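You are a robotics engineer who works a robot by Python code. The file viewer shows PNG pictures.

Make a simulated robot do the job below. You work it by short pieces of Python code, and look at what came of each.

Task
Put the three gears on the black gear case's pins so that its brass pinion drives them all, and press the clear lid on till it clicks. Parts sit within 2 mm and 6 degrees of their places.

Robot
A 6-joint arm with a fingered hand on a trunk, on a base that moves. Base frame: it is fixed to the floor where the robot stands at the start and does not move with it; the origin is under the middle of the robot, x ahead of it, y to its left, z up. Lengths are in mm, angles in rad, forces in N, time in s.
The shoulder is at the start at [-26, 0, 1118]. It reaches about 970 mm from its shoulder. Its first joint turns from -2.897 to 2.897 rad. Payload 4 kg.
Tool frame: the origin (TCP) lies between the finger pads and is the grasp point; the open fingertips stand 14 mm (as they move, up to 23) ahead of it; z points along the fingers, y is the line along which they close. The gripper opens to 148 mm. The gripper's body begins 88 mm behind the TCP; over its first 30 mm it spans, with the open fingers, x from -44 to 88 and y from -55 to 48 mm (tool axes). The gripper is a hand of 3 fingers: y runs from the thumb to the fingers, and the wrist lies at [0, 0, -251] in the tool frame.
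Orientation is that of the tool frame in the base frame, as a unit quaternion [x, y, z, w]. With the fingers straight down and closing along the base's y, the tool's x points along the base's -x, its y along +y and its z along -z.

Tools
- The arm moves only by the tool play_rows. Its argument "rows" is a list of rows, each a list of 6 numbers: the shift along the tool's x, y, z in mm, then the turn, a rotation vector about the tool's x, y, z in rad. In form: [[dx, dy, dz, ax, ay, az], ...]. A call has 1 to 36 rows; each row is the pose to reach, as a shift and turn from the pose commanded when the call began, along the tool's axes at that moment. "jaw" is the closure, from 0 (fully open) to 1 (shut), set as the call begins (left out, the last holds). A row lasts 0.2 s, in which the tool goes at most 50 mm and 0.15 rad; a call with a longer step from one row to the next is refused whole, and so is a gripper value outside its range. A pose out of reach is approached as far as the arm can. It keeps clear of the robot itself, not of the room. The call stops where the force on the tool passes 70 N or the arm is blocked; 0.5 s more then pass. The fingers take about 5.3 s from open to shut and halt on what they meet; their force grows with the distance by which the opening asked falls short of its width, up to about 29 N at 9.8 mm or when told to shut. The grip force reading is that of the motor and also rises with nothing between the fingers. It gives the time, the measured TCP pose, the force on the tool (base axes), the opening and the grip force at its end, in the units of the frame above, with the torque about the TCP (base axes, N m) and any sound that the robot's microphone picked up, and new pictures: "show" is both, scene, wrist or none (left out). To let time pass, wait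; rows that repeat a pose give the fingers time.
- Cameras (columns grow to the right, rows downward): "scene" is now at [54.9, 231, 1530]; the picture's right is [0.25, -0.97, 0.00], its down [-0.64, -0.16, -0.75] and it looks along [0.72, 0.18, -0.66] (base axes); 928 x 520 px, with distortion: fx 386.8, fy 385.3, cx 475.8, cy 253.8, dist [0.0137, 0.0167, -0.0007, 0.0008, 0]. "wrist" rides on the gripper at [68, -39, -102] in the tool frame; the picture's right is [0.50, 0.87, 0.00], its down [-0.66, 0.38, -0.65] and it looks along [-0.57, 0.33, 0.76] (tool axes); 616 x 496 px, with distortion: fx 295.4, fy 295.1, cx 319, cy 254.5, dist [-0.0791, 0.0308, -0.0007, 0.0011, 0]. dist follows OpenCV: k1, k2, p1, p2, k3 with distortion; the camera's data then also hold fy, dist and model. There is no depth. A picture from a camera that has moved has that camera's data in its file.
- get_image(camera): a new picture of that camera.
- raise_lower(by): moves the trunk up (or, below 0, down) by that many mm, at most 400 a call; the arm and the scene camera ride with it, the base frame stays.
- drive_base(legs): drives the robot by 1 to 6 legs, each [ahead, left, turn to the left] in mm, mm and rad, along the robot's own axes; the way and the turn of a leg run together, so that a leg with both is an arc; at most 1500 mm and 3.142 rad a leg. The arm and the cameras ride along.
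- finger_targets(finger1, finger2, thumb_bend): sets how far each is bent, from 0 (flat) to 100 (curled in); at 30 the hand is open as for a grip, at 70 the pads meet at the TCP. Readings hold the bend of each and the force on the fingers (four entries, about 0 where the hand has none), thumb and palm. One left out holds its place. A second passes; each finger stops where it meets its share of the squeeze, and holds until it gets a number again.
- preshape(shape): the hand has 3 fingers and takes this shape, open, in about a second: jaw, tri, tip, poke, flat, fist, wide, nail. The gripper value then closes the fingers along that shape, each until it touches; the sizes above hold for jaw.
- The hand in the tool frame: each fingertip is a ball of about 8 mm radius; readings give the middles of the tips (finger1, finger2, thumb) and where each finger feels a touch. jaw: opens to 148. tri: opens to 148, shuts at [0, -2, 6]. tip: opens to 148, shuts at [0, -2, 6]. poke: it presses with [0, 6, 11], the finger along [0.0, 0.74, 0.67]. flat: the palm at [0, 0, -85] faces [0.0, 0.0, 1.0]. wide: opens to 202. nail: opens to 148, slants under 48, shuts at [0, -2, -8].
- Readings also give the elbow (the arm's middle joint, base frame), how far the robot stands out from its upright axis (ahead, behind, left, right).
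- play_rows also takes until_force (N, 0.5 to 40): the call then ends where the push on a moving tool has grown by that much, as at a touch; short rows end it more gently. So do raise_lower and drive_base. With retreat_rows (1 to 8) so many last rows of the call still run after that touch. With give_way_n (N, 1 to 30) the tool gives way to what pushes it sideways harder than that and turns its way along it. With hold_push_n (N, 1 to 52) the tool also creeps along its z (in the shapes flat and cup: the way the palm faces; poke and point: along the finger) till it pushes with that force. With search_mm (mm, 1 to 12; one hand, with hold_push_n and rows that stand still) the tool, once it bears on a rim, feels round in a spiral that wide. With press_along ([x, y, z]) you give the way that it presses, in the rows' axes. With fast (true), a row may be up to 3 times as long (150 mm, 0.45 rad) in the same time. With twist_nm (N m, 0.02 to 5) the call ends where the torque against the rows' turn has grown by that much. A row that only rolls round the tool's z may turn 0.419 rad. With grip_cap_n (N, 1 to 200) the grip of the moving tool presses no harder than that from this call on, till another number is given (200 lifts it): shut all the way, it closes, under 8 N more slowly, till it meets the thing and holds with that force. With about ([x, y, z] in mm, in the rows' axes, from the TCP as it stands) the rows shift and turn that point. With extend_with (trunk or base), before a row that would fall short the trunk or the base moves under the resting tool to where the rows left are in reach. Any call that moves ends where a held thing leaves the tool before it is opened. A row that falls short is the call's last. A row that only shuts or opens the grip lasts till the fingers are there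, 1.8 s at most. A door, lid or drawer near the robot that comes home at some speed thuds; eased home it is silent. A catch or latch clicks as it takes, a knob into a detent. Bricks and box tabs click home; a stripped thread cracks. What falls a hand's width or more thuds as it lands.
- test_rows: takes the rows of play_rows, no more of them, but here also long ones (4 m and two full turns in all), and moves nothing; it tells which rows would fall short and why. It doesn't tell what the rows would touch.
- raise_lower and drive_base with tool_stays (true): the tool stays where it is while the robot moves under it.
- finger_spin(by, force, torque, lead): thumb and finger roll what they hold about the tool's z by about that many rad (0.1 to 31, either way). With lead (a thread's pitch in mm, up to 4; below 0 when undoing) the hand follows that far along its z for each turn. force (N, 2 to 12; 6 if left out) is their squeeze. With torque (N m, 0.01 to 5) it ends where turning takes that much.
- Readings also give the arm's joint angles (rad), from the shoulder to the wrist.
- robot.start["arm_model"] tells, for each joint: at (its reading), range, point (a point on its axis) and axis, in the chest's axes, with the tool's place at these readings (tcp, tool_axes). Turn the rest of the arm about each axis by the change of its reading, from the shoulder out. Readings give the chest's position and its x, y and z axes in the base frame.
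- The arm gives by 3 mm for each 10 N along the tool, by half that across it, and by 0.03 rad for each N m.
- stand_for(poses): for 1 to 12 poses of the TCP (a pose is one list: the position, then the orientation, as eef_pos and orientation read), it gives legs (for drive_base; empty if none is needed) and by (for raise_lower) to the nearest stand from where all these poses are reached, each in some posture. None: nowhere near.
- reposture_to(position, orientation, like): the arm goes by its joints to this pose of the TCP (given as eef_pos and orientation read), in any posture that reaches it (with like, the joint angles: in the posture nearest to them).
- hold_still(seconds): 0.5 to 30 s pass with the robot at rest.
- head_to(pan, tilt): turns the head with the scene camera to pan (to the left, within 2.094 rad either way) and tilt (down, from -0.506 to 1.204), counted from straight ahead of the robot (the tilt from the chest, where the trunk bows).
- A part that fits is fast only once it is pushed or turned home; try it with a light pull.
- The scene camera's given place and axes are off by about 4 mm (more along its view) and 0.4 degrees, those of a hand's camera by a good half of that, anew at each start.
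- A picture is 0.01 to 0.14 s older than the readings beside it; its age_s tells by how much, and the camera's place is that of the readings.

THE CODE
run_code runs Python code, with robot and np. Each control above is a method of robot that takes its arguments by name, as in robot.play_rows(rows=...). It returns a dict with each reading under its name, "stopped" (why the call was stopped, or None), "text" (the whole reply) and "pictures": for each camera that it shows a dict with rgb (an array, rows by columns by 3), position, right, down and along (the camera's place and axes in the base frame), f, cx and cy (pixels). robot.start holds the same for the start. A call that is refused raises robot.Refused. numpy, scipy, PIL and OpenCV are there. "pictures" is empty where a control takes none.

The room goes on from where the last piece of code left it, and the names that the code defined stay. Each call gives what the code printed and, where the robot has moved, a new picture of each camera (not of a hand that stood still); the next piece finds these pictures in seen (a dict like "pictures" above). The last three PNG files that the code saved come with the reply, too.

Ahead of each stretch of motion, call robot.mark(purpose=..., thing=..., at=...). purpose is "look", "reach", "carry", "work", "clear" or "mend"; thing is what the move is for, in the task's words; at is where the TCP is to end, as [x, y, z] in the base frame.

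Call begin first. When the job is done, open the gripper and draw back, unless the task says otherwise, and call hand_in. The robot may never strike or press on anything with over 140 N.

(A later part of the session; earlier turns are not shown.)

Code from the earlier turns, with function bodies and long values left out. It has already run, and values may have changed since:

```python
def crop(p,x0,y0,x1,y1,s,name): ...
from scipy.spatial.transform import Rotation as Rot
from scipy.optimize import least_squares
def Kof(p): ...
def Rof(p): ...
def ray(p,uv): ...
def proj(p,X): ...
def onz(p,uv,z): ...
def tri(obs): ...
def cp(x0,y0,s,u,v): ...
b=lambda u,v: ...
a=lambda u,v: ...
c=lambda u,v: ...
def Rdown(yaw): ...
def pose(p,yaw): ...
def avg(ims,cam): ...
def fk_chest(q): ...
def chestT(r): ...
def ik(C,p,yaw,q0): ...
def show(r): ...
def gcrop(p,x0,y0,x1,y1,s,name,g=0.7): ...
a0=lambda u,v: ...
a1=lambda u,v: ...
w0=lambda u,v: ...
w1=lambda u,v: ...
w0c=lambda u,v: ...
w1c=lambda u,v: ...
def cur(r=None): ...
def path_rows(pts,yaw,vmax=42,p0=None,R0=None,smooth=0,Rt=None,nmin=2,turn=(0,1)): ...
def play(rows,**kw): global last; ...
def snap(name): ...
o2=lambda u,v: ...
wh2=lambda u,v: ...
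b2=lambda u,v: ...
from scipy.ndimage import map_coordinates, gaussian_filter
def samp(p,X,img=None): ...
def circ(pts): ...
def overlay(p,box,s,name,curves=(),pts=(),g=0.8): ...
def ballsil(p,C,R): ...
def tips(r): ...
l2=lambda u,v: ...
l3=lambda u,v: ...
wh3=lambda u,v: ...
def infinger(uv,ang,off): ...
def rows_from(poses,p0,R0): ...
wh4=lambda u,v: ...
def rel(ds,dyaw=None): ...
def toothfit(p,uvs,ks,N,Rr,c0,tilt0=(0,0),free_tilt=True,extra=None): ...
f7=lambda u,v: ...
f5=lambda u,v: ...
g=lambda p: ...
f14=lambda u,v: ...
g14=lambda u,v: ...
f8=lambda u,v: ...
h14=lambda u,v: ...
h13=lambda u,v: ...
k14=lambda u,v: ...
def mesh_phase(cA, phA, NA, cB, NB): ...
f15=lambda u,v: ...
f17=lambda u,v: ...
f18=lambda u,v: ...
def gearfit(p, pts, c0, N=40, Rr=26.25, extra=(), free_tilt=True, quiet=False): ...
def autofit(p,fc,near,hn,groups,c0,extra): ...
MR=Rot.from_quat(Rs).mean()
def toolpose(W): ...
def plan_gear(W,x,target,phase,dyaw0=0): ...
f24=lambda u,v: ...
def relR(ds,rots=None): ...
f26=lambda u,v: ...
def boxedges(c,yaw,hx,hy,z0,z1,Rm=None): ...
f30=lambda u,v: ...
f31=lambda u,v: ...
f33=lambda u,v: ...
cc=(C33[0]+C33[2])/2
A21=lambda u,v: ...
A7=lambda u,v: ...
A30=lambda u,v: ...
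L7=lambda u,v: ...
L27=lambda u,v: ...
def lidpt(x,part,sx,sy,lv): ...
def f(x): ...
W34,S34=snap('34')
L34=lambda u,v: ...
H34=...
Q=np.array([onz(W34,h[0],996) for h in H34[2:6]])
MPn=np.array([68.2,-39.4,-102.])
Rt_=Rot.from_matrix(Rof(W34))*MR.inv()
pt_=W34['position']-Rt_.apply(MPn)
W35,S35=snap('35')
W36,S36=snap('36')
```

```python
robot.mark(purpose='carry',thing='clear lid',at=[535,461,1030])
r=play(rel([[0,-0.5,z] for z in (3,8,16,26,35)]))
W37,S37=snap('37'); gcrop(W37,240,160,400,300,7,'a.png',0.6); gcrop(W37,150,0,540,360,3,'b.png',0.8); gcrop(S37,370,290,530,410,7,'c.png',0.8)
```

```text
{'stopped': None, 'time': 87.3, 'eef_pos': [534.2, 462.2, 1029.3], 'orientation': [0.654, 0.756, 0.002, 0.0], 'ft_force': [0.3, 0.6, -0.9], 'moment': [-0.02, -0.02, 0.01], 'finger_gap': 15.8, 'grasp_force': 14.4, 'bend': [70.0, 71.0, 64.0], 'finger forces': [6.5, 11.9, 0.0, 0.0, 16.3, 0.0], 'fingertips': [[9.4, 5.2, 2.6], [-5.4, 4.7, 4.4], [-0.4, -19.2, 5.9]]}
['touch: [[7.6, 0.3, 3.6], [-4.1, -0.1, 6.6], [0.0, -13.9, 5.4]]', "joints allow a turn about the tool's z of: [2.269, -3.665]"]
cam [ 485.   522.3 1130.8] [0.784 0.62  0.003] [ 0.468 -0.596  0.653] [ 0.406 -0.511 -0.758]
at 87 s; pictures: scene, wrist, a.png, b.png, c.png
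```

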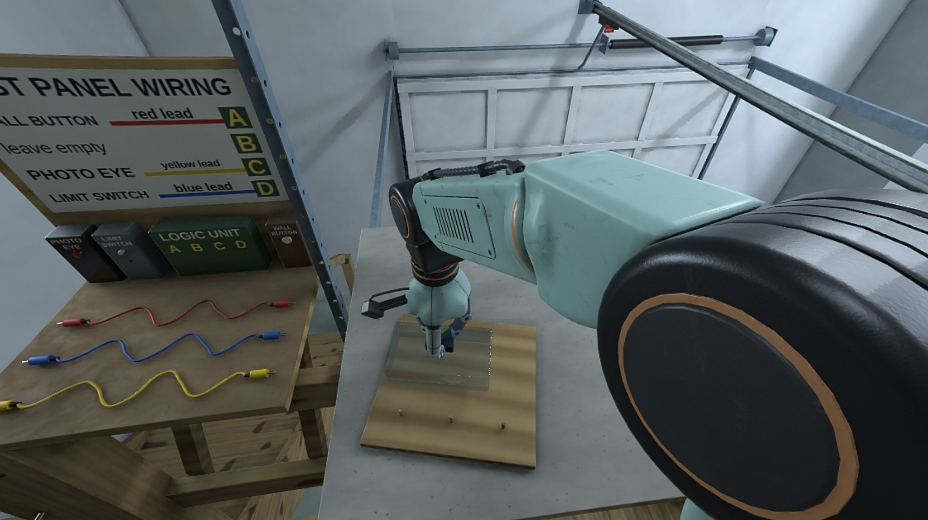

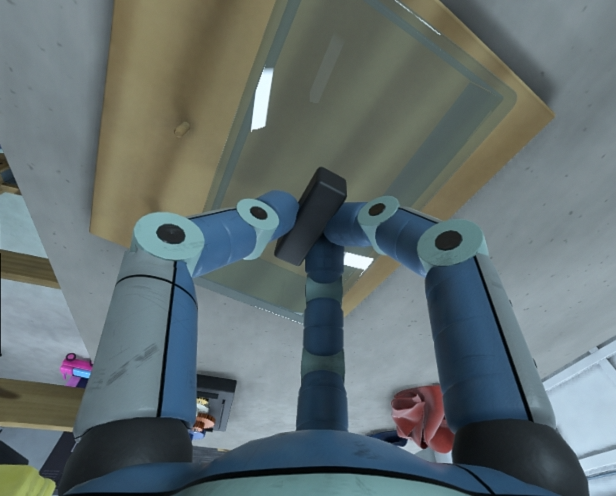

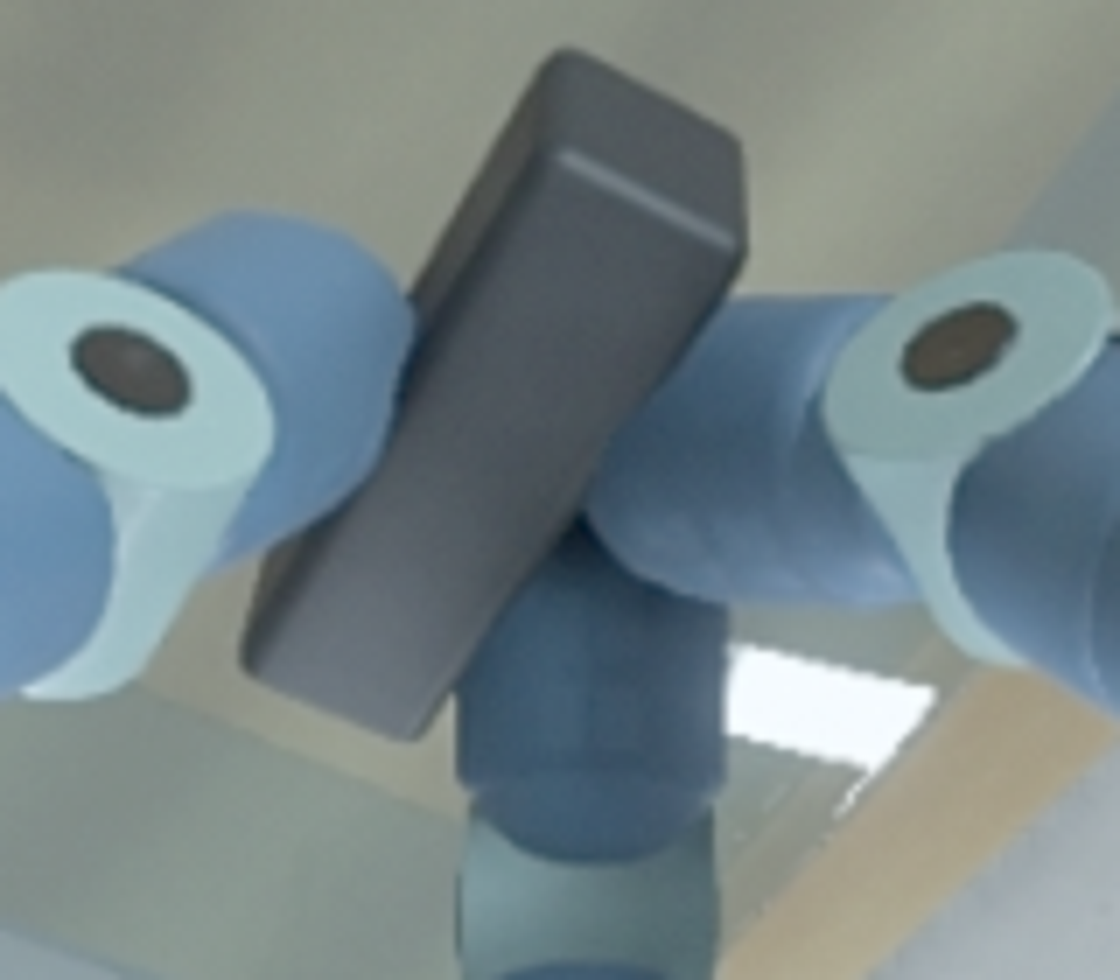

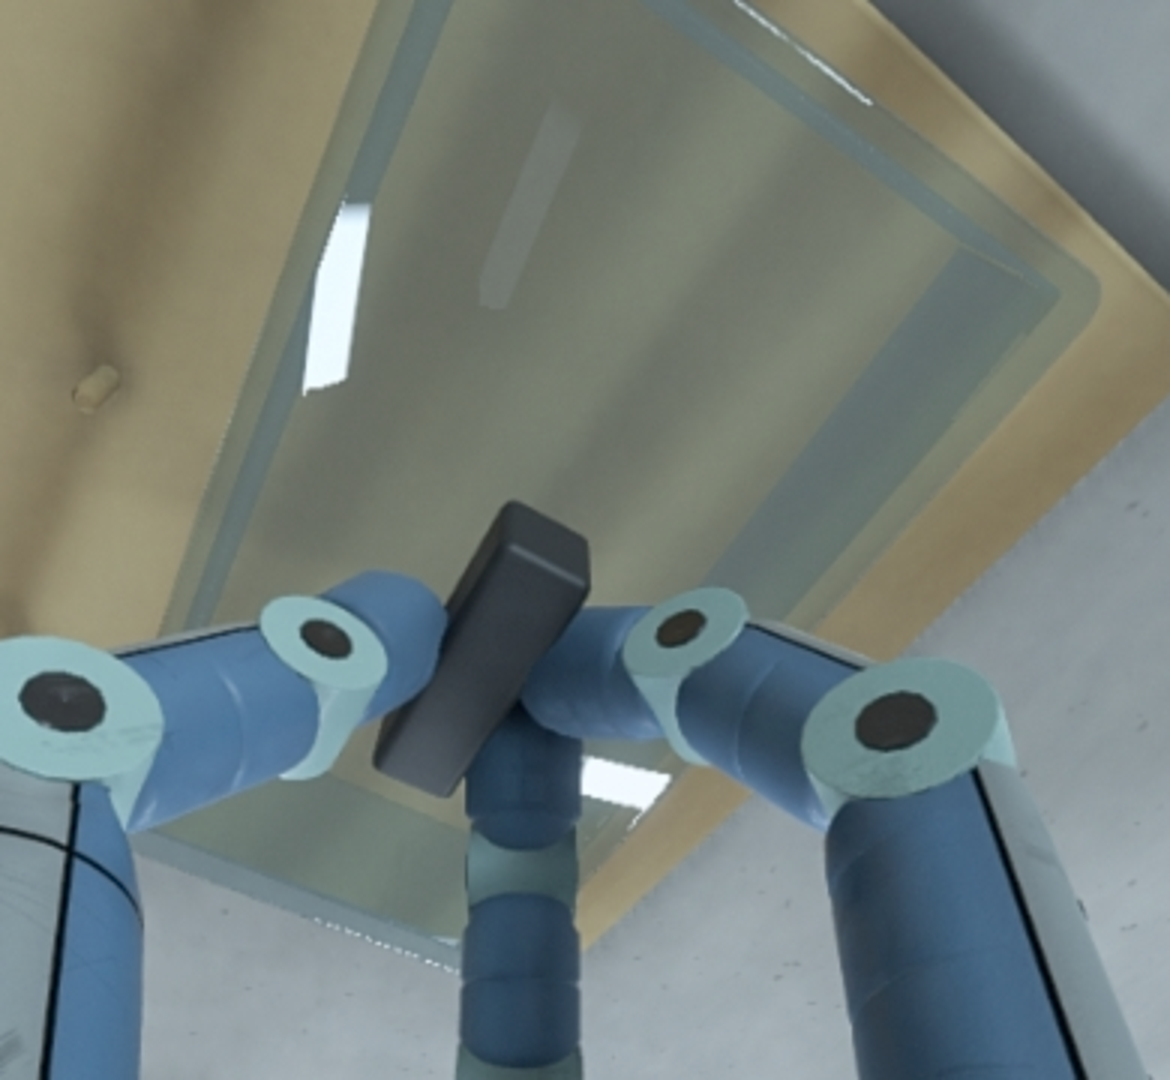

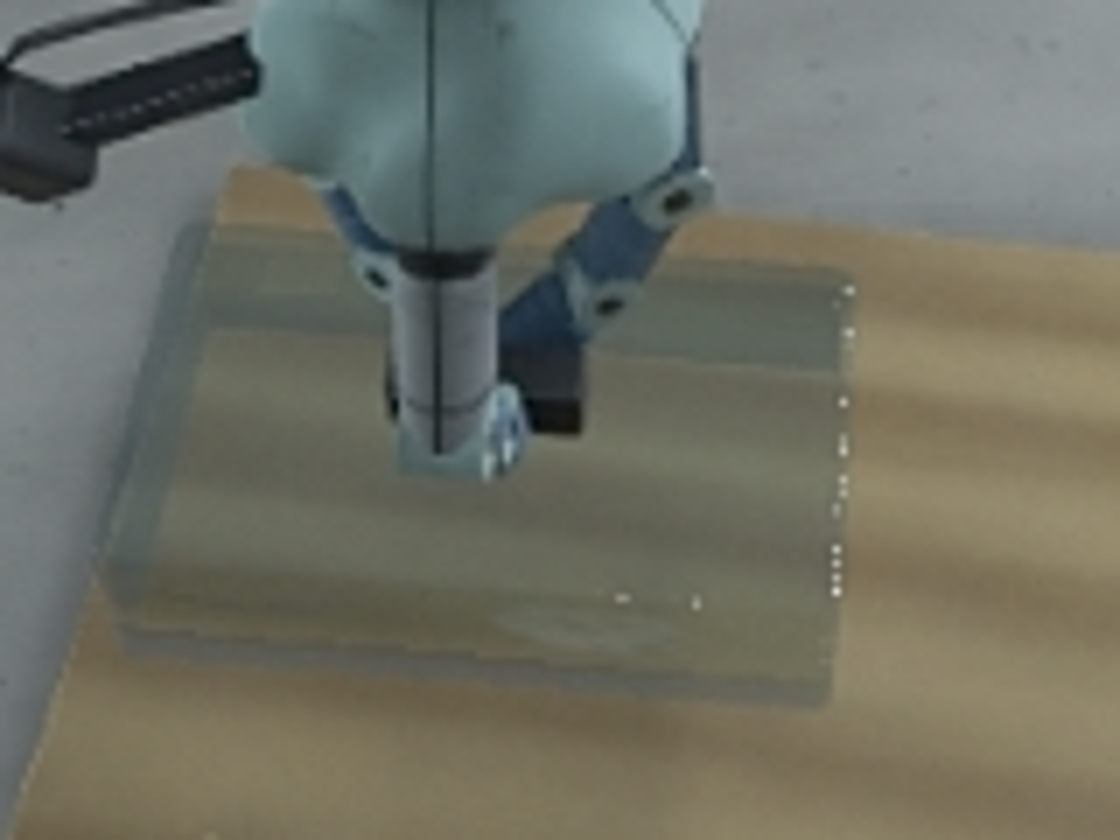

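```python
L37=lambda u,v:cp(150,0,3,u,v)
def lid_res(W,pose6,dims,corners,edges):
    a_,b_,ai,bi,H,hx,hy,hh=dims; Rm=Rot.from_rotvec([pose6[3],pose6[4],0])*Rot.from_euler('z',pose6[5]); e=[]
    for uv,sx,sy,lv in corners: e+=list(proj(W,pose6[:3]+Rm.apply([sx*hx,sy*hy,lv*hh]))[0]-uv)
    for uv,kind in edges:
        s_=1 if kind[1]=='+' else -1; top=kind[2]=='t'; z=-0.5 if top else -H
        if kind[0]=='x': P0=[s_*(a_ if top else ai),0,z];D=[0,1,0]
        else: P0=[0,s_*(b_ if top else bi),z];D=[1,0,0]
        o,d=ray(W,uv); n=np.cross(pose6[:3]+Rm.apply(P0)-o,Rm.apply(D)); e.append(330*(n@d)/np.linalg.norm(n))
    return np.array(e)
c34=[(h[0],*h[2:]) for h in H34[:6]]
e34=[(L34(*q),k) for q,k in [((1060,303),'x+t'),((625,812),'x+t'),((870,525),'x+t'),((215,778),'y-t'),((517,892),'y-t'),((1060,233),'y+t'),((860,72),'y+t'),((328,378),'x-t'),((285,495),'x-t'),((962,228),'x+b'),((735,535),'x+b'),((365,705),'y-b'),((540,778),'y-b'),((690,0),'y+b'),((955,222),'y+b')]]
s=least_squares(lambda x:np.r_[lid_res(W34,np.r_[x[:3],0,0,x[3]],x[4:],c34,e34),3*(x[2]-981.3),0.3*(x[8]-44)],[528,459,981,0.146,43.5,80,40.5,77,44,6.4,21.4,14.5]); print(s.x,np.degrees(s.x[3]),s.fun); DIMS=s.x[4:]
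c37=[(g14(559,40),-1,1,0),(g14(741,140),1,1,0),(g14(752,256),1,1,1),(g14(552,140),-1,1,1),(g14(236,668),-1,-1,1),(g14(417,750),1,-1,1)]
e37=[(L37(*q),k) for q,k in [((1080,327),'x+t'),((800,632),'x+t'),((590,862),'x+t'),((150,853),'y-t'),((455,974),'y-t'),((1070,254),'y+t'),((873,102),'y+t'),((374,0),'x-t'),((228,425),'x-t'),((160,632),'x-t'),((960,250),'x+b'),((705,580),'x+b'),((335,772),'y-b'),((460,828),'y-b'),((645,0),'y+b'),((950,238),'y+b'),((453,0),'x-b'),((207,620),'x-b')]]
def lidfit(W,cs,es,x0):
    s=least_squares(lambda x:lid_res(W,x,DIMS,cs,es),x0,loss='soft_l1'); x=s.x; Rm=Rot.from_rotvec([x[3],x[4],0])*Rot.from_euler('z',x[5])
    print('top centre',x[:3],'tilt,yaw deg',np.degrees(x[3:]),'bottom',x[:3]+Rm.apply([0,0,-DIMS[4]]),'\nres',np.round(s.fun,1)); return x,Rm
xl,Rl=lidfit(W37,c37,e37,[528,461,1016,0,0,0.146])
```

```text
[527.524 459.228 981.29    0.147  44.01   79.846  41.58   76.919  40.453   6.293  21.2    15.582] 8.397701538501252 [ 0.061 -0.857  0.436 -0.294 -0.48   0.429 -0.486  0.335 -0.071 -0.226 -0.83  -0.383  0.049 -0.636 -0.464 -0.272 -0.137 -0.731  0.472 -0.82   0.06  -0.534
  0.556  0.371  0.02  -1.055  1.395 -0.03  -1.064]
top centre [ 526.789  462.815 1014.121] tilt,yaw deg [ 1.324 -2.667  9.611] bottom [528.672 463.749 973.723] 
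res [ 0.2 -1.2  0.1 -1.5 -0.6 -0.2 -0.7  1.3  0.   0.1 -1.2 -1.  -0.7 -2.4 -2.7 -0.6  1.4 -0.7  0.5 -1.7 -0.3  0.4  0.4  1.1 -0.8  0.3 -0.9  0.6  0.3 -0.4]
at 87 s; pictures: none, as the robot has not moved
```

```python
p,R=toolpose(W37); D=Rot.from_euler('z',21.4,degrees=True)*Rl.inv()
pt=np.array([635,13.5,1036])+D.apply(p-xl[:3]); print(p,pt)
rows=path_rows([[545,420,1068],[pt[0]-6,pt[1]+25,1068],pt],0,vmax=38,smooth=30,p0=p,R0=R,Rt=D*R)
robot.mark(purpose='carry',thing='clear lid',at=pt.tolist())
r=play(rows)
W38,S38=snap('38'); gcrop(W38,240,160,400,300,7,'a.png',0.6); gcrop(W38,150,0,540,360,3,'b.png',0.6); gcrop(S38,640,300,810,425,7,'c.png',0.7)
```

```text
[ 535.312  460.17  1028.646] [ 644.469   13.113 1050.169]
{'stopped': None, 'time': 91.5, 'eef_pos': [641.6, 13.8, 1050.9], 'orientation': [0.572, 0.82, -0.026, -0.007], 'ft_force': [-0.2, -0.6, -1.4], 'moment': [-0.02, -0.01, 0.01], 'finger_gap': 15.4, 'grasp_force': 13.5, 'bend': [70.0, 71.0, 63.0], 'finger forces': [7.7, 11.4, 0.1, 0.0, 18.1, 0.1], 'fingertips': [[9.4, 5.2, 2.6], [-4.8, 4.4, 6.1], [-0.4, -19.2, 5.9]]}
['touch: [[8.7, -1.2, 5.3], [-4.9, 0.6, 5.9], [-0.5, -14.8, 6.4]]', "joints allow a turn about the tool's z of: [3.491, -2.443]"]
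cam [ 586.4   65.  1153.8] [ 0.639  0.768 -0.051] [ 0.608 -0.462  0.646] [ 0.472 -0.444 -0.762]
at 91 s; pictures: scene, wrist, a.png, b.png, c.png
```

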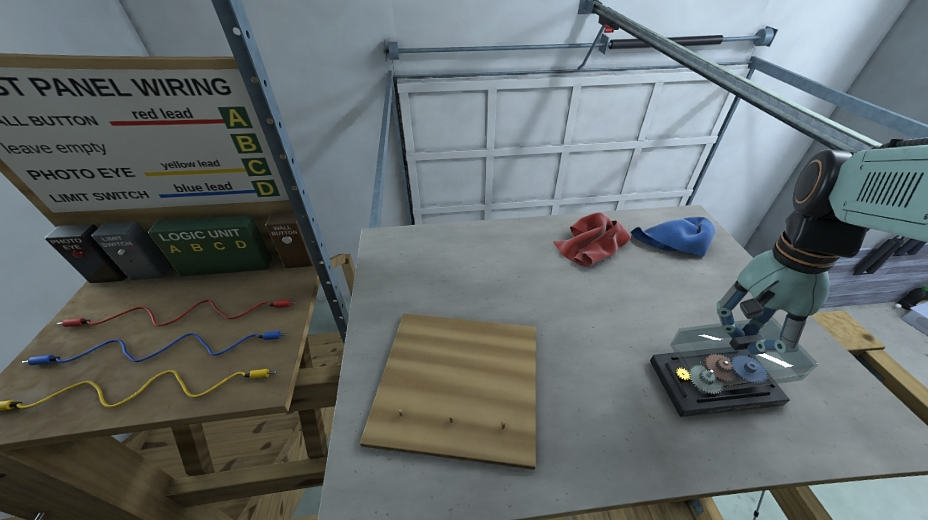

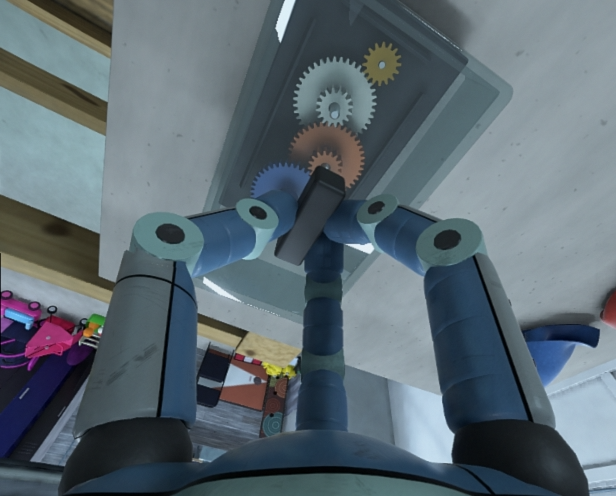

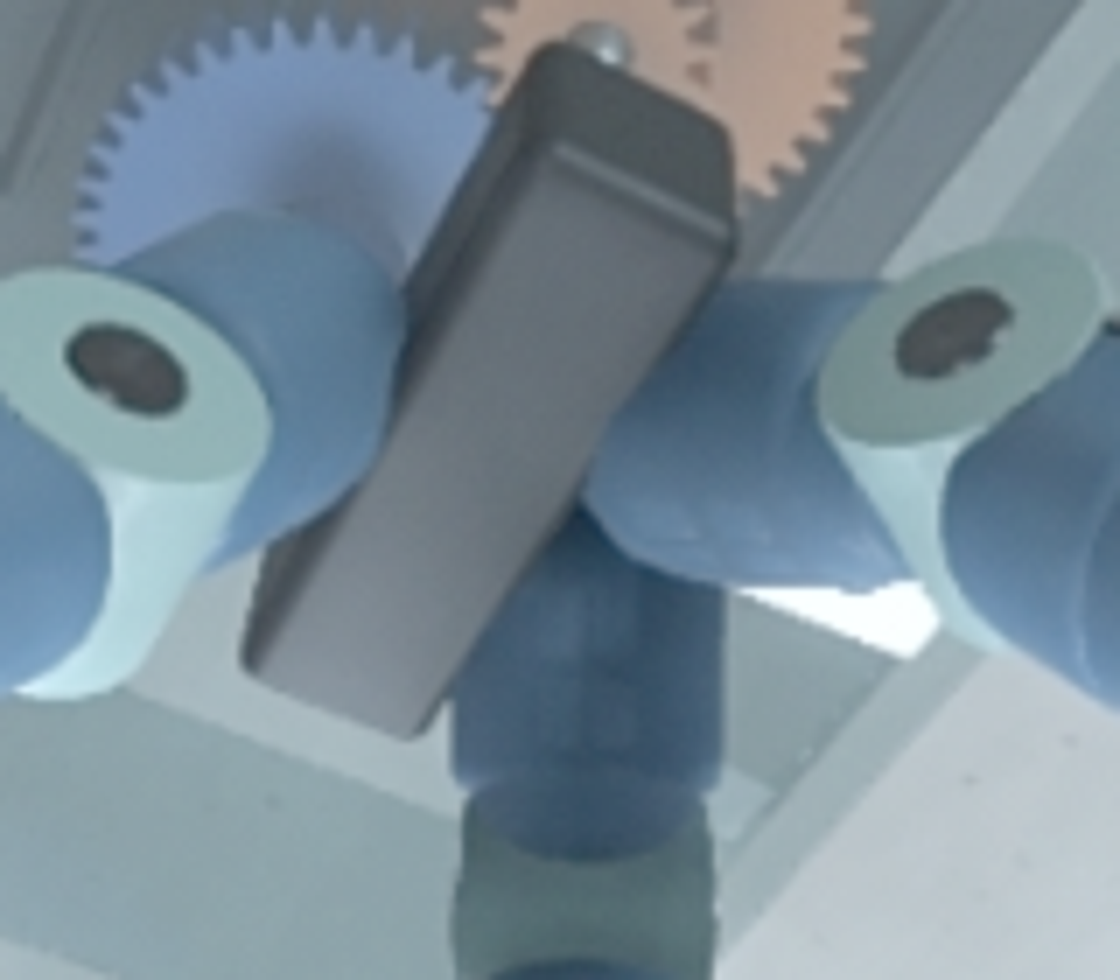

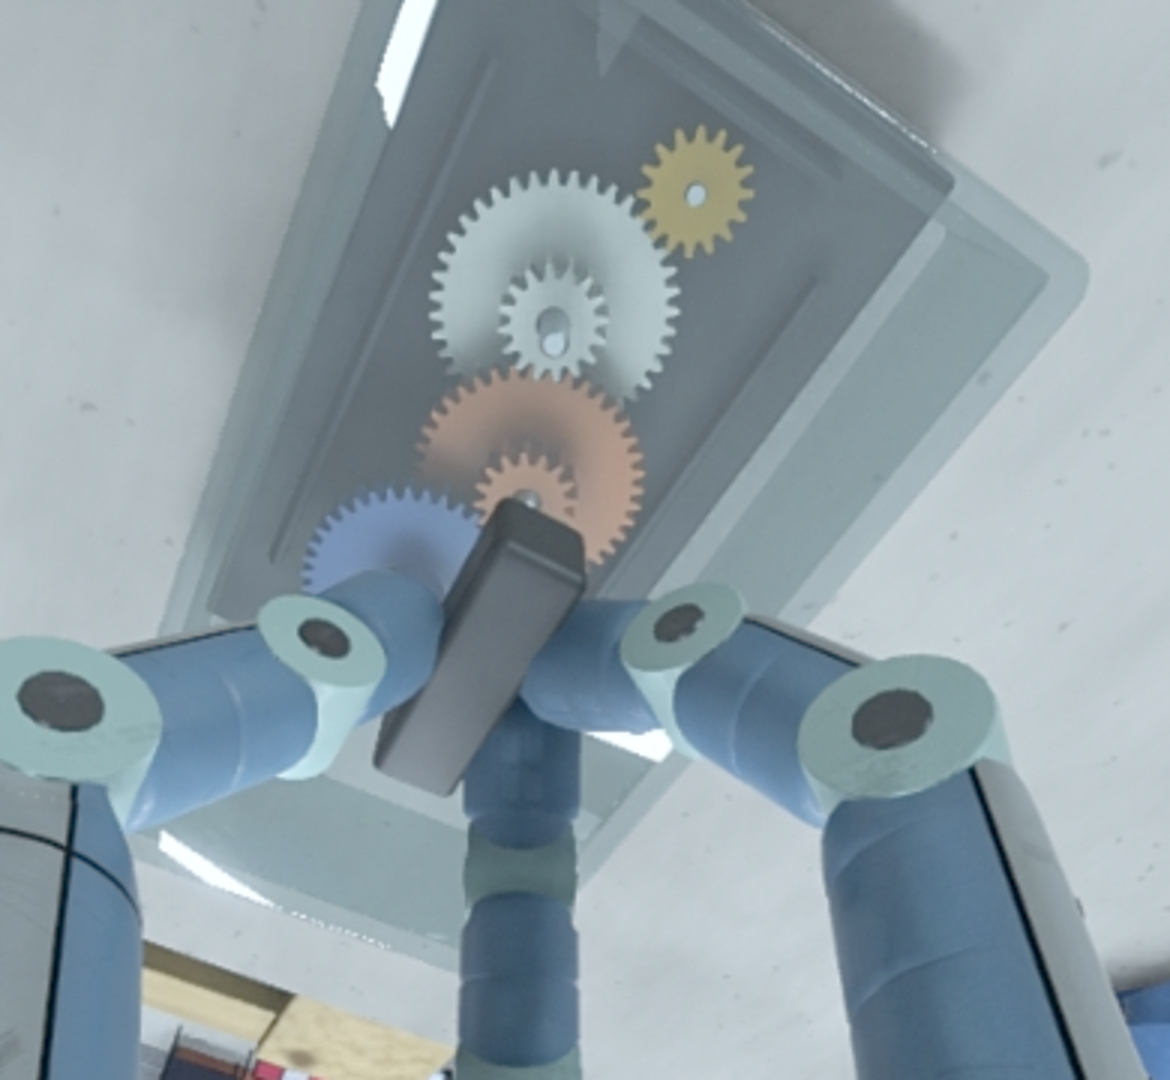

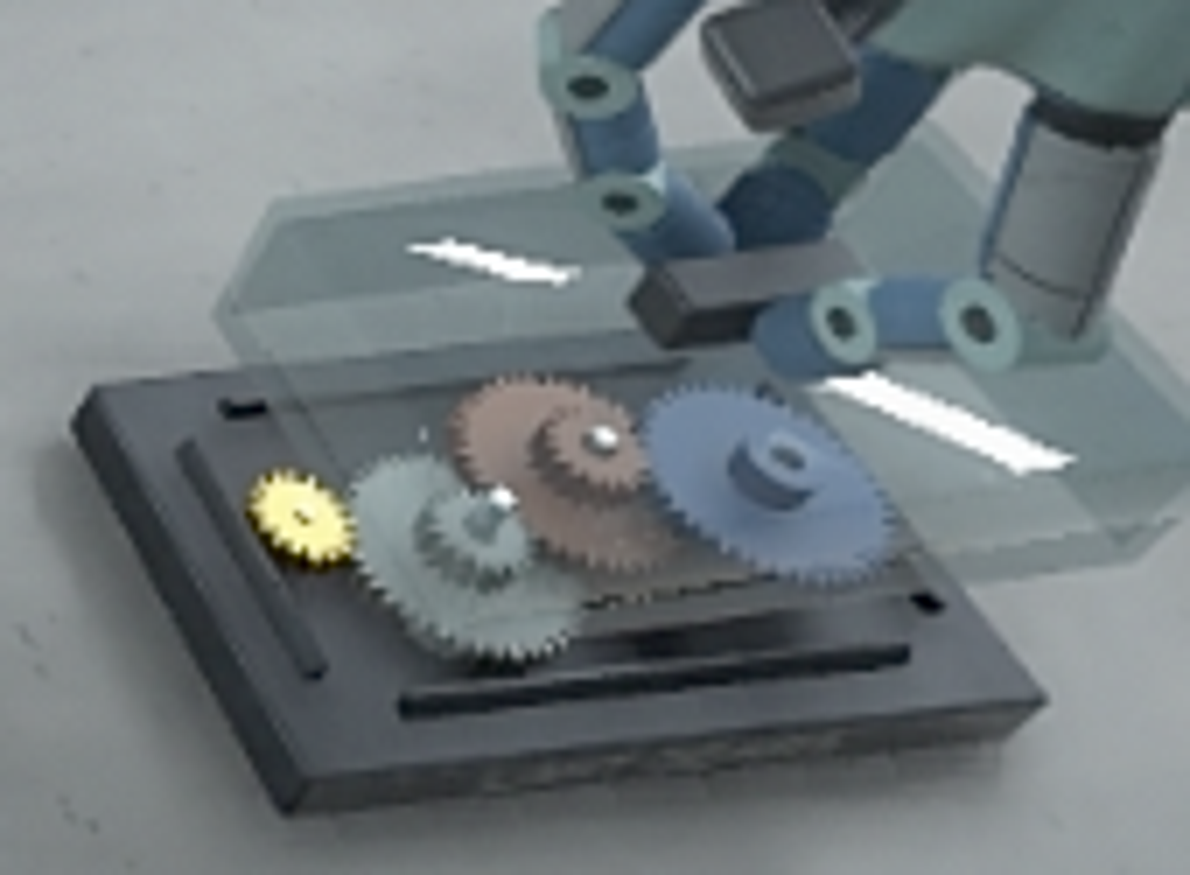

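```python
c38=[(g14(551,33),-1,1,0),(g14(730,124),1,1,0),(g14(741,249),1,1,1),(g14(549,135),-1,1,1),(g14(236,668),-1,-1,1),(g14(416,750),1,-1,1)]
e38=[(L37(*q),k) for q,k in [((1076,304),'x+t'),((785,627),'x+t'),((585,886),'x+t'),((145,861),'y-t'),((455,971),'y-t'),((1065,237),'y+t'),((935,147),'y+t'),((361,0),'x-t'),((220,415),'x-t'),((158,632),'x-t'),((945,234),'x+b'),((692,575),'x+b'),((335,770),'y-b'),((460,826),'y-b')]]+[(g14(1118,20),'x+b'),(g14(965,240),'x+b'),(g14(135,690),'y-b'),(g14(450,818),'y-b')]
xl,Rl=lidfit(W38,c38,e38,[635,13,1036,0,0,0.37])
print('shaft',onz(W38,L37(696,195),955.3),'p1',onz(W38,L37(553,341),975.5),'p2',onz(W38,g14(602,52),975.5),'FL',onz(W38,L37(957,183),945.3),'NR',onz(W38,L37(206,609),945.3))
print('case centre rel p2 (W33)',cc[:2]-[641.784,9.345])
def casemodel(c,yaw=np.radians(21.4)):
    Rc=Rot.from_euler('z',yaw);c3=np.r_[c,945.3];L=lambda a,b:np.linspace(c3+Rc.apply(a),c3+Rc.apply(b),12)
    return boxedges(c,yaw,51.2,86.3,945.3,945.3)[:4]+[L([s*40.5,-60,0],[s*40.5,60,0]) for s in(1,-1)]+[L([-29,s*76.8,0],[29,s*76.8,0]) for s in(1,-1)]
q=dict(W38); q['rgb']=np.clip((W38['rgb'].astype(float)-40)*2.2,0,255).astype(np.uint8)
overlay(q,(190,0,530,300),4,'a.png',boxedges(xl[:3],0,DIMS[0],DIMS[1],-0.5,-0.5,Rl)[:4]+boxedges(xl[:3],0,DIMS[2],DIMS[3],-DIMS[4],0,Rl)[:4]+casemodel(np.array([635,13.5])),g=1)
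```

```text
top centre [ 634.263   11.102 1037.24 ] tilt,yaw deg [-1.342  1.311 22.538] bottom [633.338  10.155 996.808] 
res [-0.6 -1.1  0.1 -0.8  0.4 -0.7 -1.3  1.4  0.5  1.  -0.2 -0.9  0.  -4.2  2.2 -0.7  1.2 -1.4  0.6  0.  -1.2  0.7  0.6  0.1 -2.9 -0.1 -1.9 -0.8 -0.   1. ]
shaft [620.938  70.013 955.3  ] p1 [621.071  35.35  975.5  ] p2 [643.35   11.172 975.5  ] FL [653.094 111.934 945.3  ] NR [621.351 -87.043 945.3  ]
case centre rel p2 (W33) [-7.2    3.144]
at 91 s; pictures: a.png
```

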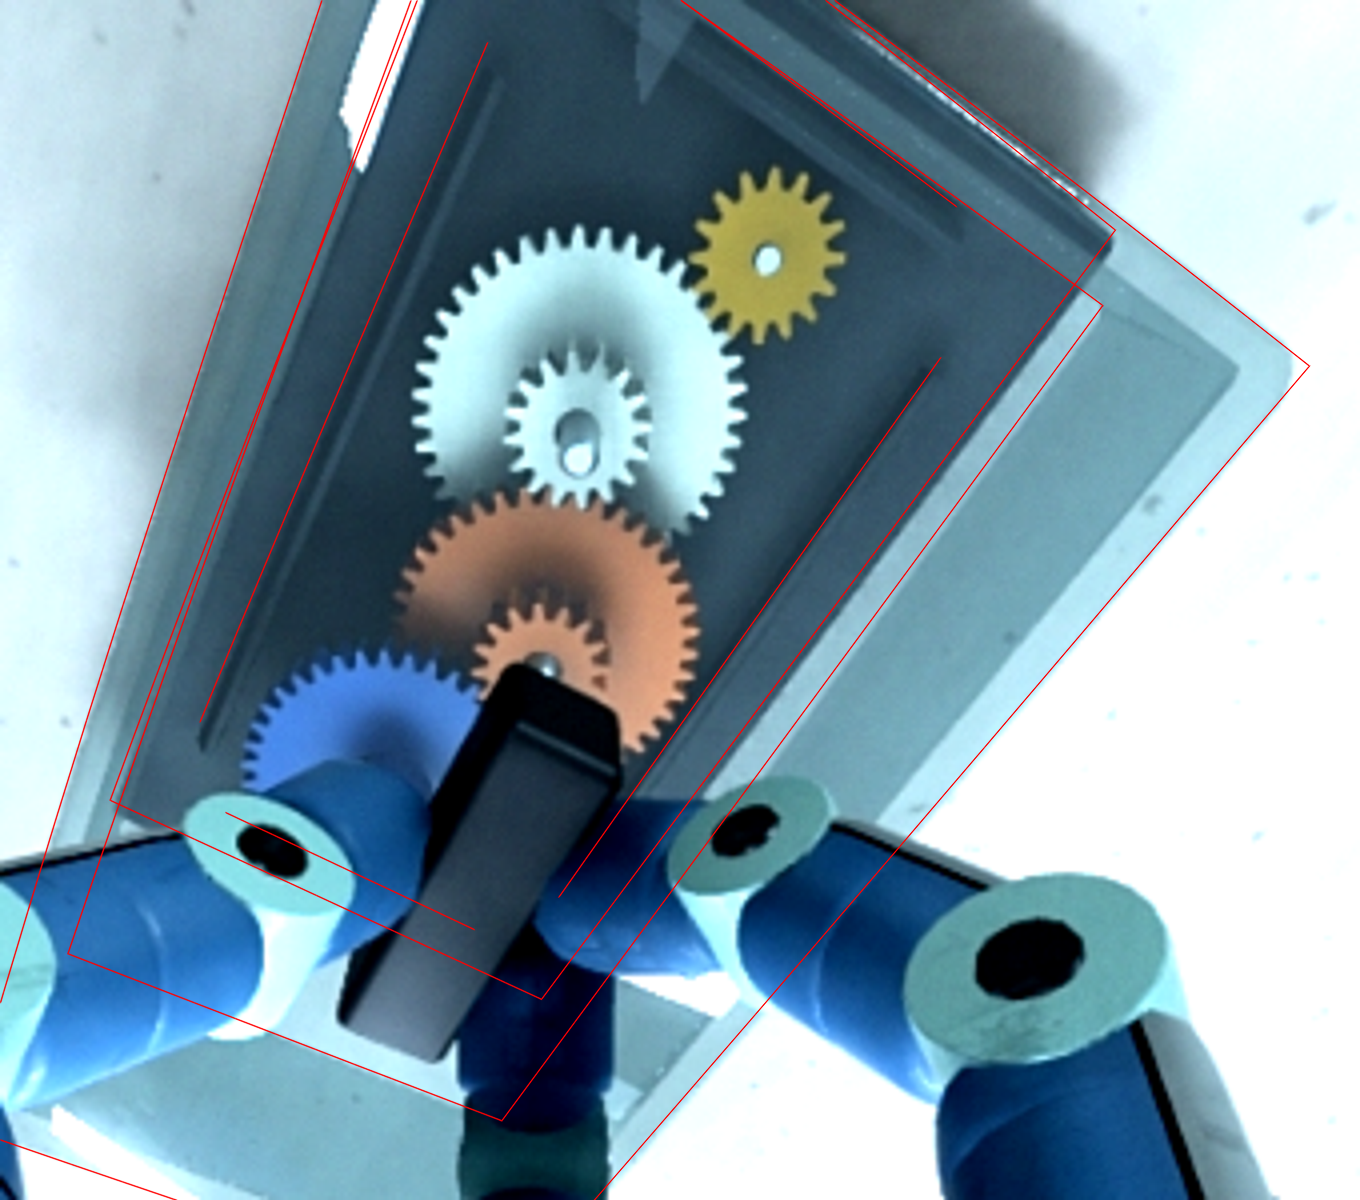

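```python
def refine_edges(W,segs,w=3.5):
    img=np.log(gaussian_filter(W['rgb'].astype(float),(0.6,0.6,0))+8); out=[]
    for A_,B_,kind in segs:
        A_=np.array(A_);B_=np.array(B_); L=np.linalg.norm(B_-A_); t=(B_-A_)/L; n=np.array([-t[1],t[0]]); ss=np.arange(-w,w+.01,0.1)
        for u in np.linspace(0.08,0.92,max(3,int(L/14))):
            c_=A_+u*(B_-A_); prof=0
            for k in range(-3,4):
                P=c_+k*t+np.outer(ss,n); prof=prof+np.array([map_coordinates(img[...,ch],[P[:,1],P[:,0]],order=3,mode='nearest') for ch in (0,2)])
            g=np.linalg.norm(np.gradient(prof,axis=1),axis=0); i=np.argmax(g)
            if 2<i<len(ss)-3: out.append((tuple(c_+ss[i]*n),kind))
    return out
E38=refine_edges(W38,[(L37(1072,309),L37(790,621),'x+t'),(L37(680,772),L37(590,880),'x+t'),(L37(150,863),L37(260,905),'y-t'),(L37(400,953),L37(450,969),'y-t'),(L37(1062,236),L37(965,168),'y+t'),(L37(359,5),L37(240,352),'x-t'),(L37(240,352),L37(160,625),'x-t'),(L37(940,241),L37(695,571),'x+b'),(L37(338,771),L37(457,825),'y-b')])
E37=refine_edges(W37,[(L37(1078,329),L37(805,627),'x+t'),(L37(680,764),L37(592,860),'x+t'),(L37(155,855),L37(310,918),'y-t'),(L37(1070,254),L37(885,112),'y+t'),(L37(372,5),L37(240,388),'x-t'),(L37(205,492),L37(162,625),'x-t'),(L37(955,256),L37(708,576),'x+b'),(L37(338,773),L37(457,827),'y-b')])
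E34=refine_edges(W34,[(L34(1060,303),L34(875,519),'x+t'),(L34(740,680),L34(628,808),'x+t'),(L34(218,779),L34(420,857),'y-t'),(L34(1060,233),L34(870,80),'y+t'),(L34(473,5),L34(330,372),'x-t'),(L34(958,233),L34(738,531),'x+b'),(L34(368,706),L34(537,777),'y-b')])
def fj(x):
    d=x[16:]
    return np.r_[lid_res(W34,np.r_[x[:3],0,0,x[3]],d,c34,E34),lid_res(W37,x[4:10],d,c37,E37),lid_res(W38,x[10:16],d,c38,E38),3*(x[2]-981.3),2*(d[4]-44)]
s=least_squares(fj,np.r_[528,459,981,0.146,528,461,1016,0,0,0.146,xl,DIMS],loss='soft_l1',f_scale=0.5); print(s.x[16:],np.round(s.fun,1)); DIMS=s.x[16:]
xl,Rl=lidfit(W38,c38,E38,xl)
# cross-check with the scene camera, registered on the case itself
sc=lambda u,v:cp(640,300,7,u,v)
Cc=np.array([637.0,12.3]); Rc=Rot.from_euler('z',21.4,degrees=True)
ref=[(np.r_[Cc,945.3]+Rc.apply([sx*51.2,sy*86.3,0]),sc(*uv)) for sx,sy,uv in [(1,1,(90,385)),(-1,1,(305,780)),(-1,-1,(1050,699))]]+[([621.07,35.35,975.5],sc(502,497)),([643.9,9.3,975.5],sc(603,437)),([645.1,-25.5,979.5],sc(787,458)),([620.5,70.1,955.3],sc(306,514))]
def adj(p,x):
    q=dict(p); q['position']=p['position']+x[:3]; M=Rot.from_rotvec(x[3:]).as_matrix()@Rof(p); q['right'],q['down'],q['along']=M.T; return q
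s=least_squares(lambda x:np.r_[np.concatenate([proj(adj(S38,x),X)[0]-uv for X,uv in ref]),x[:3]/25,x[3:]/0.04],np.zeros(6)); SA=s.x; print(SA,np.round(s.fun,2))
overlay(adj(S38,SA),(640,300,830,425),7,'a.png',boxedges(xl[:3],0,DIMS[0],DIMS[1],-44,0,Rl))
```

```text
[44.317 80.179 42.847 79.705 43.976  6.364 21.194 15.433] [-0.2 -0.9  0.5 -0.2 -0.4  0.4 -0.7  0.2 -0.1 -0.4 -0.6 -0.5  0.1  0.2  0.2  0.   0.   0.1  0.  -2.  -3.  -0.1  0.1  0.1  0.1  0.1 -0.1  0.2  0.3 -0.4 -0.3
  0.6 -0.2 -0.2 -0.1 -0.1 -0.1 -0.2 -0.2  0.   0.5 -0.1  0.3 -0.2  0.  -0.1 -0.2 -0.2 -0.3 -0.1 -0.2 -0.3 -0.3  0.  -0.8  0.2 -1.  -0.5  0.  -0.9  1.4  0.
  0.4 -0.9 -0.6  0.1  0.   0.  -0.1 -0.  -0.1 -0.1  0.1 -0.  -2.7 -1.3 -0.1 -0.1  0.  -0.1  0.1 -0.1 -0.   0.3 -0.2 -0.3 -0.2 -0.1 -0.2 -0.3 -0.1  0.1  0.5
 -0.2  0.1  0.1  0.1  0.1  0.1  0.1  0.1  0.   0.   0.1  0.1  0.1  0.1  0.2 -0.5 -0.9  0.3 -0.3  0.1 -1.  -1.7  0.7  0.5  0.5 -0.1 -1.  -0.  -0.1 -0.  -0.
 -0.1 -0.  -0.2 -0.2 -0.3 -1.1 -0.1  0.1  0.3 -0.2 -0.2 -0.1 -0.1 -0.1 -0.2 -0.   0.  -0.   0.   0.1 -0.   0.3  0.2  0.2 -0.1 -0.1  0.  -0.1 -0.1  0.  -0.1
 -0.1  0.1 -0.  -0.   0.1  0.2  0.2 -0.  -0. ]
top centre [ 634.678   10.943 1036.822] tilt,yaw deg [-1.251  0.168 22.69 ] bottom [634.548   9.984 992.858] 
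res [-0.5 -0.9  0.4 -0.3  0.2 -0.9 -1.7  0.8  0.5  0.6 -0.  -1.  -0.1 -0.1 -0.1 -0.1 -0.1 -0.  -0.2 -0.2 -0.3 -1.1 -0.1  0.2  0.3 -0.3 -0.2 -0.1 -0.2 -0.1 -0.2
 -0.   0.  -0.  -0.   0.1 -0.   0.3  0.2  0.2 -0.1 -0.1  0.  -0.1 -0.1  0.  -0.1 -0.   0.1 -0.  -0.   0.1  0.2  0.2]
[  5.311 -13.868  -0.553  -0.004   0.005  -0.002] [ 0.07 -0.42  0.71  0.    0.23  0.06 -0.2   0.14  0.3   0.22 -0.67  0.17 -0.44 -0.23  0.21 -0.55 -0.02 -0.11  0.13 -0.05]
at 91 s; pictures: a.png
```

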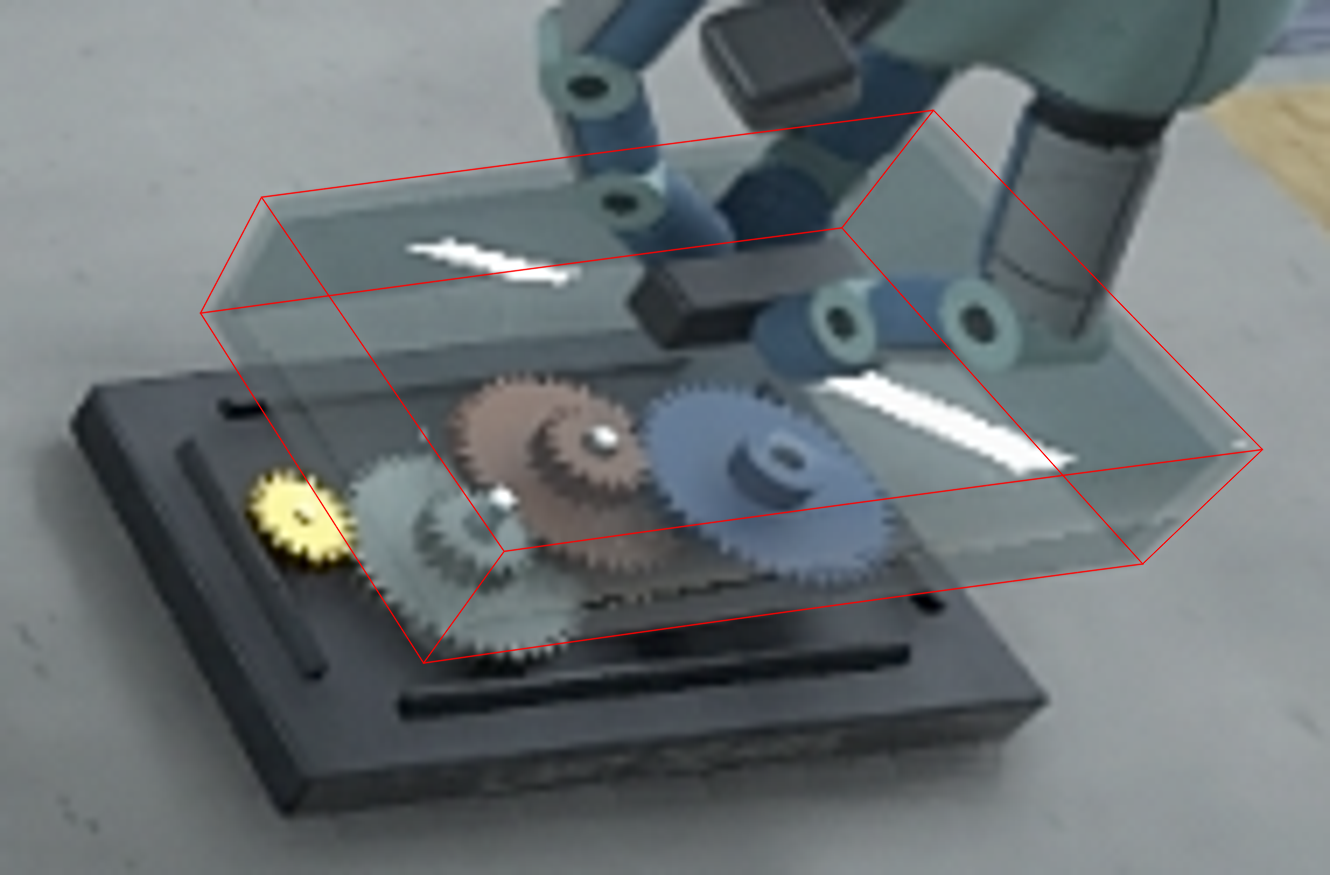

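```python
p,R=toolpose(W38); D=Rot.from_euler('z',21.5,degrees=True)*Rl.inv()
pt=np.array([637.0,12.3,1001])+D.apply(p-xl[:3]); d=pt-p; print(d)
robot.mark(purpose='carry',thing='clear lid',at=pt.tolist())
r=play(relR([[d[0],d[1],z] for z in (-3,-8,-14,-20,-26,-32,d[2])],D.as_rotvec()),until_force=3)
W39,S39=snap('39'); gcrop(S39,640,300,810,425,7,'c.png',0.7)
seg38=[(L37(1072,309),L37(790,621),'x+t'),(L37(680,772),L37(590,880),'x+t'),(L37(150,863),L37(260,905),'y-t'),(L37(400,953),L37(450,969),'y-t'),(L37(1062,236),L37(965,168),'y+t'),(L37(359,5),L37(240,352),'x-t'),(L37(240,352),L37(160,625),'x-t'),(L37(940,241),L37(695,571),'x+b'),(L37(338,771),L37(457,825),'y-b')]
gcrop(W39,240,160,400,300,7,'a.png',0.6); gcrop(W39,150,0,540,360,3,'b.png',0.6)
```

```text
[  2.27    0.845 -35.799]
{'stopped': None, 'time': 93.5, 'eef_pos': [644.7, 15.8, 1016.3], 'orientation': [0.58, 0.815, -0.015, -0.012], 'ft_force': [-0.7, -0.2, -1.6], 'moment': [0.02, -0.03, 0.0], 'finger_gap': 15.4, 'grasp_force': 14.5, 'bend': [70.0, 71.0, 63.0], 'finger forces': [7.7, 11.3, 0.0, 0.1, 18.0, 0.0], 'fingertips': [[9.4, 5.2, 2.6], [-4.8, 4.4, 6.1], [-0.4, -19.2, 5.9]]}
['touch: [[9.2, -1.1, 5.0], [-5.3, -0.6, 6.2], [0.0, -15.3, 5.4]]', "joints allow a turn about the tool's z of: [3.491, -2.443]"]
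cam [ 589.5   64.7 1118.6] [ 0.654  0.755 -0.035] [ 0.597 -0.487  0.637] [ 0.464 -0.438 -0.77 ]
at 94 s; pictures: scene, wrist, c.png, a.png, b.png
```

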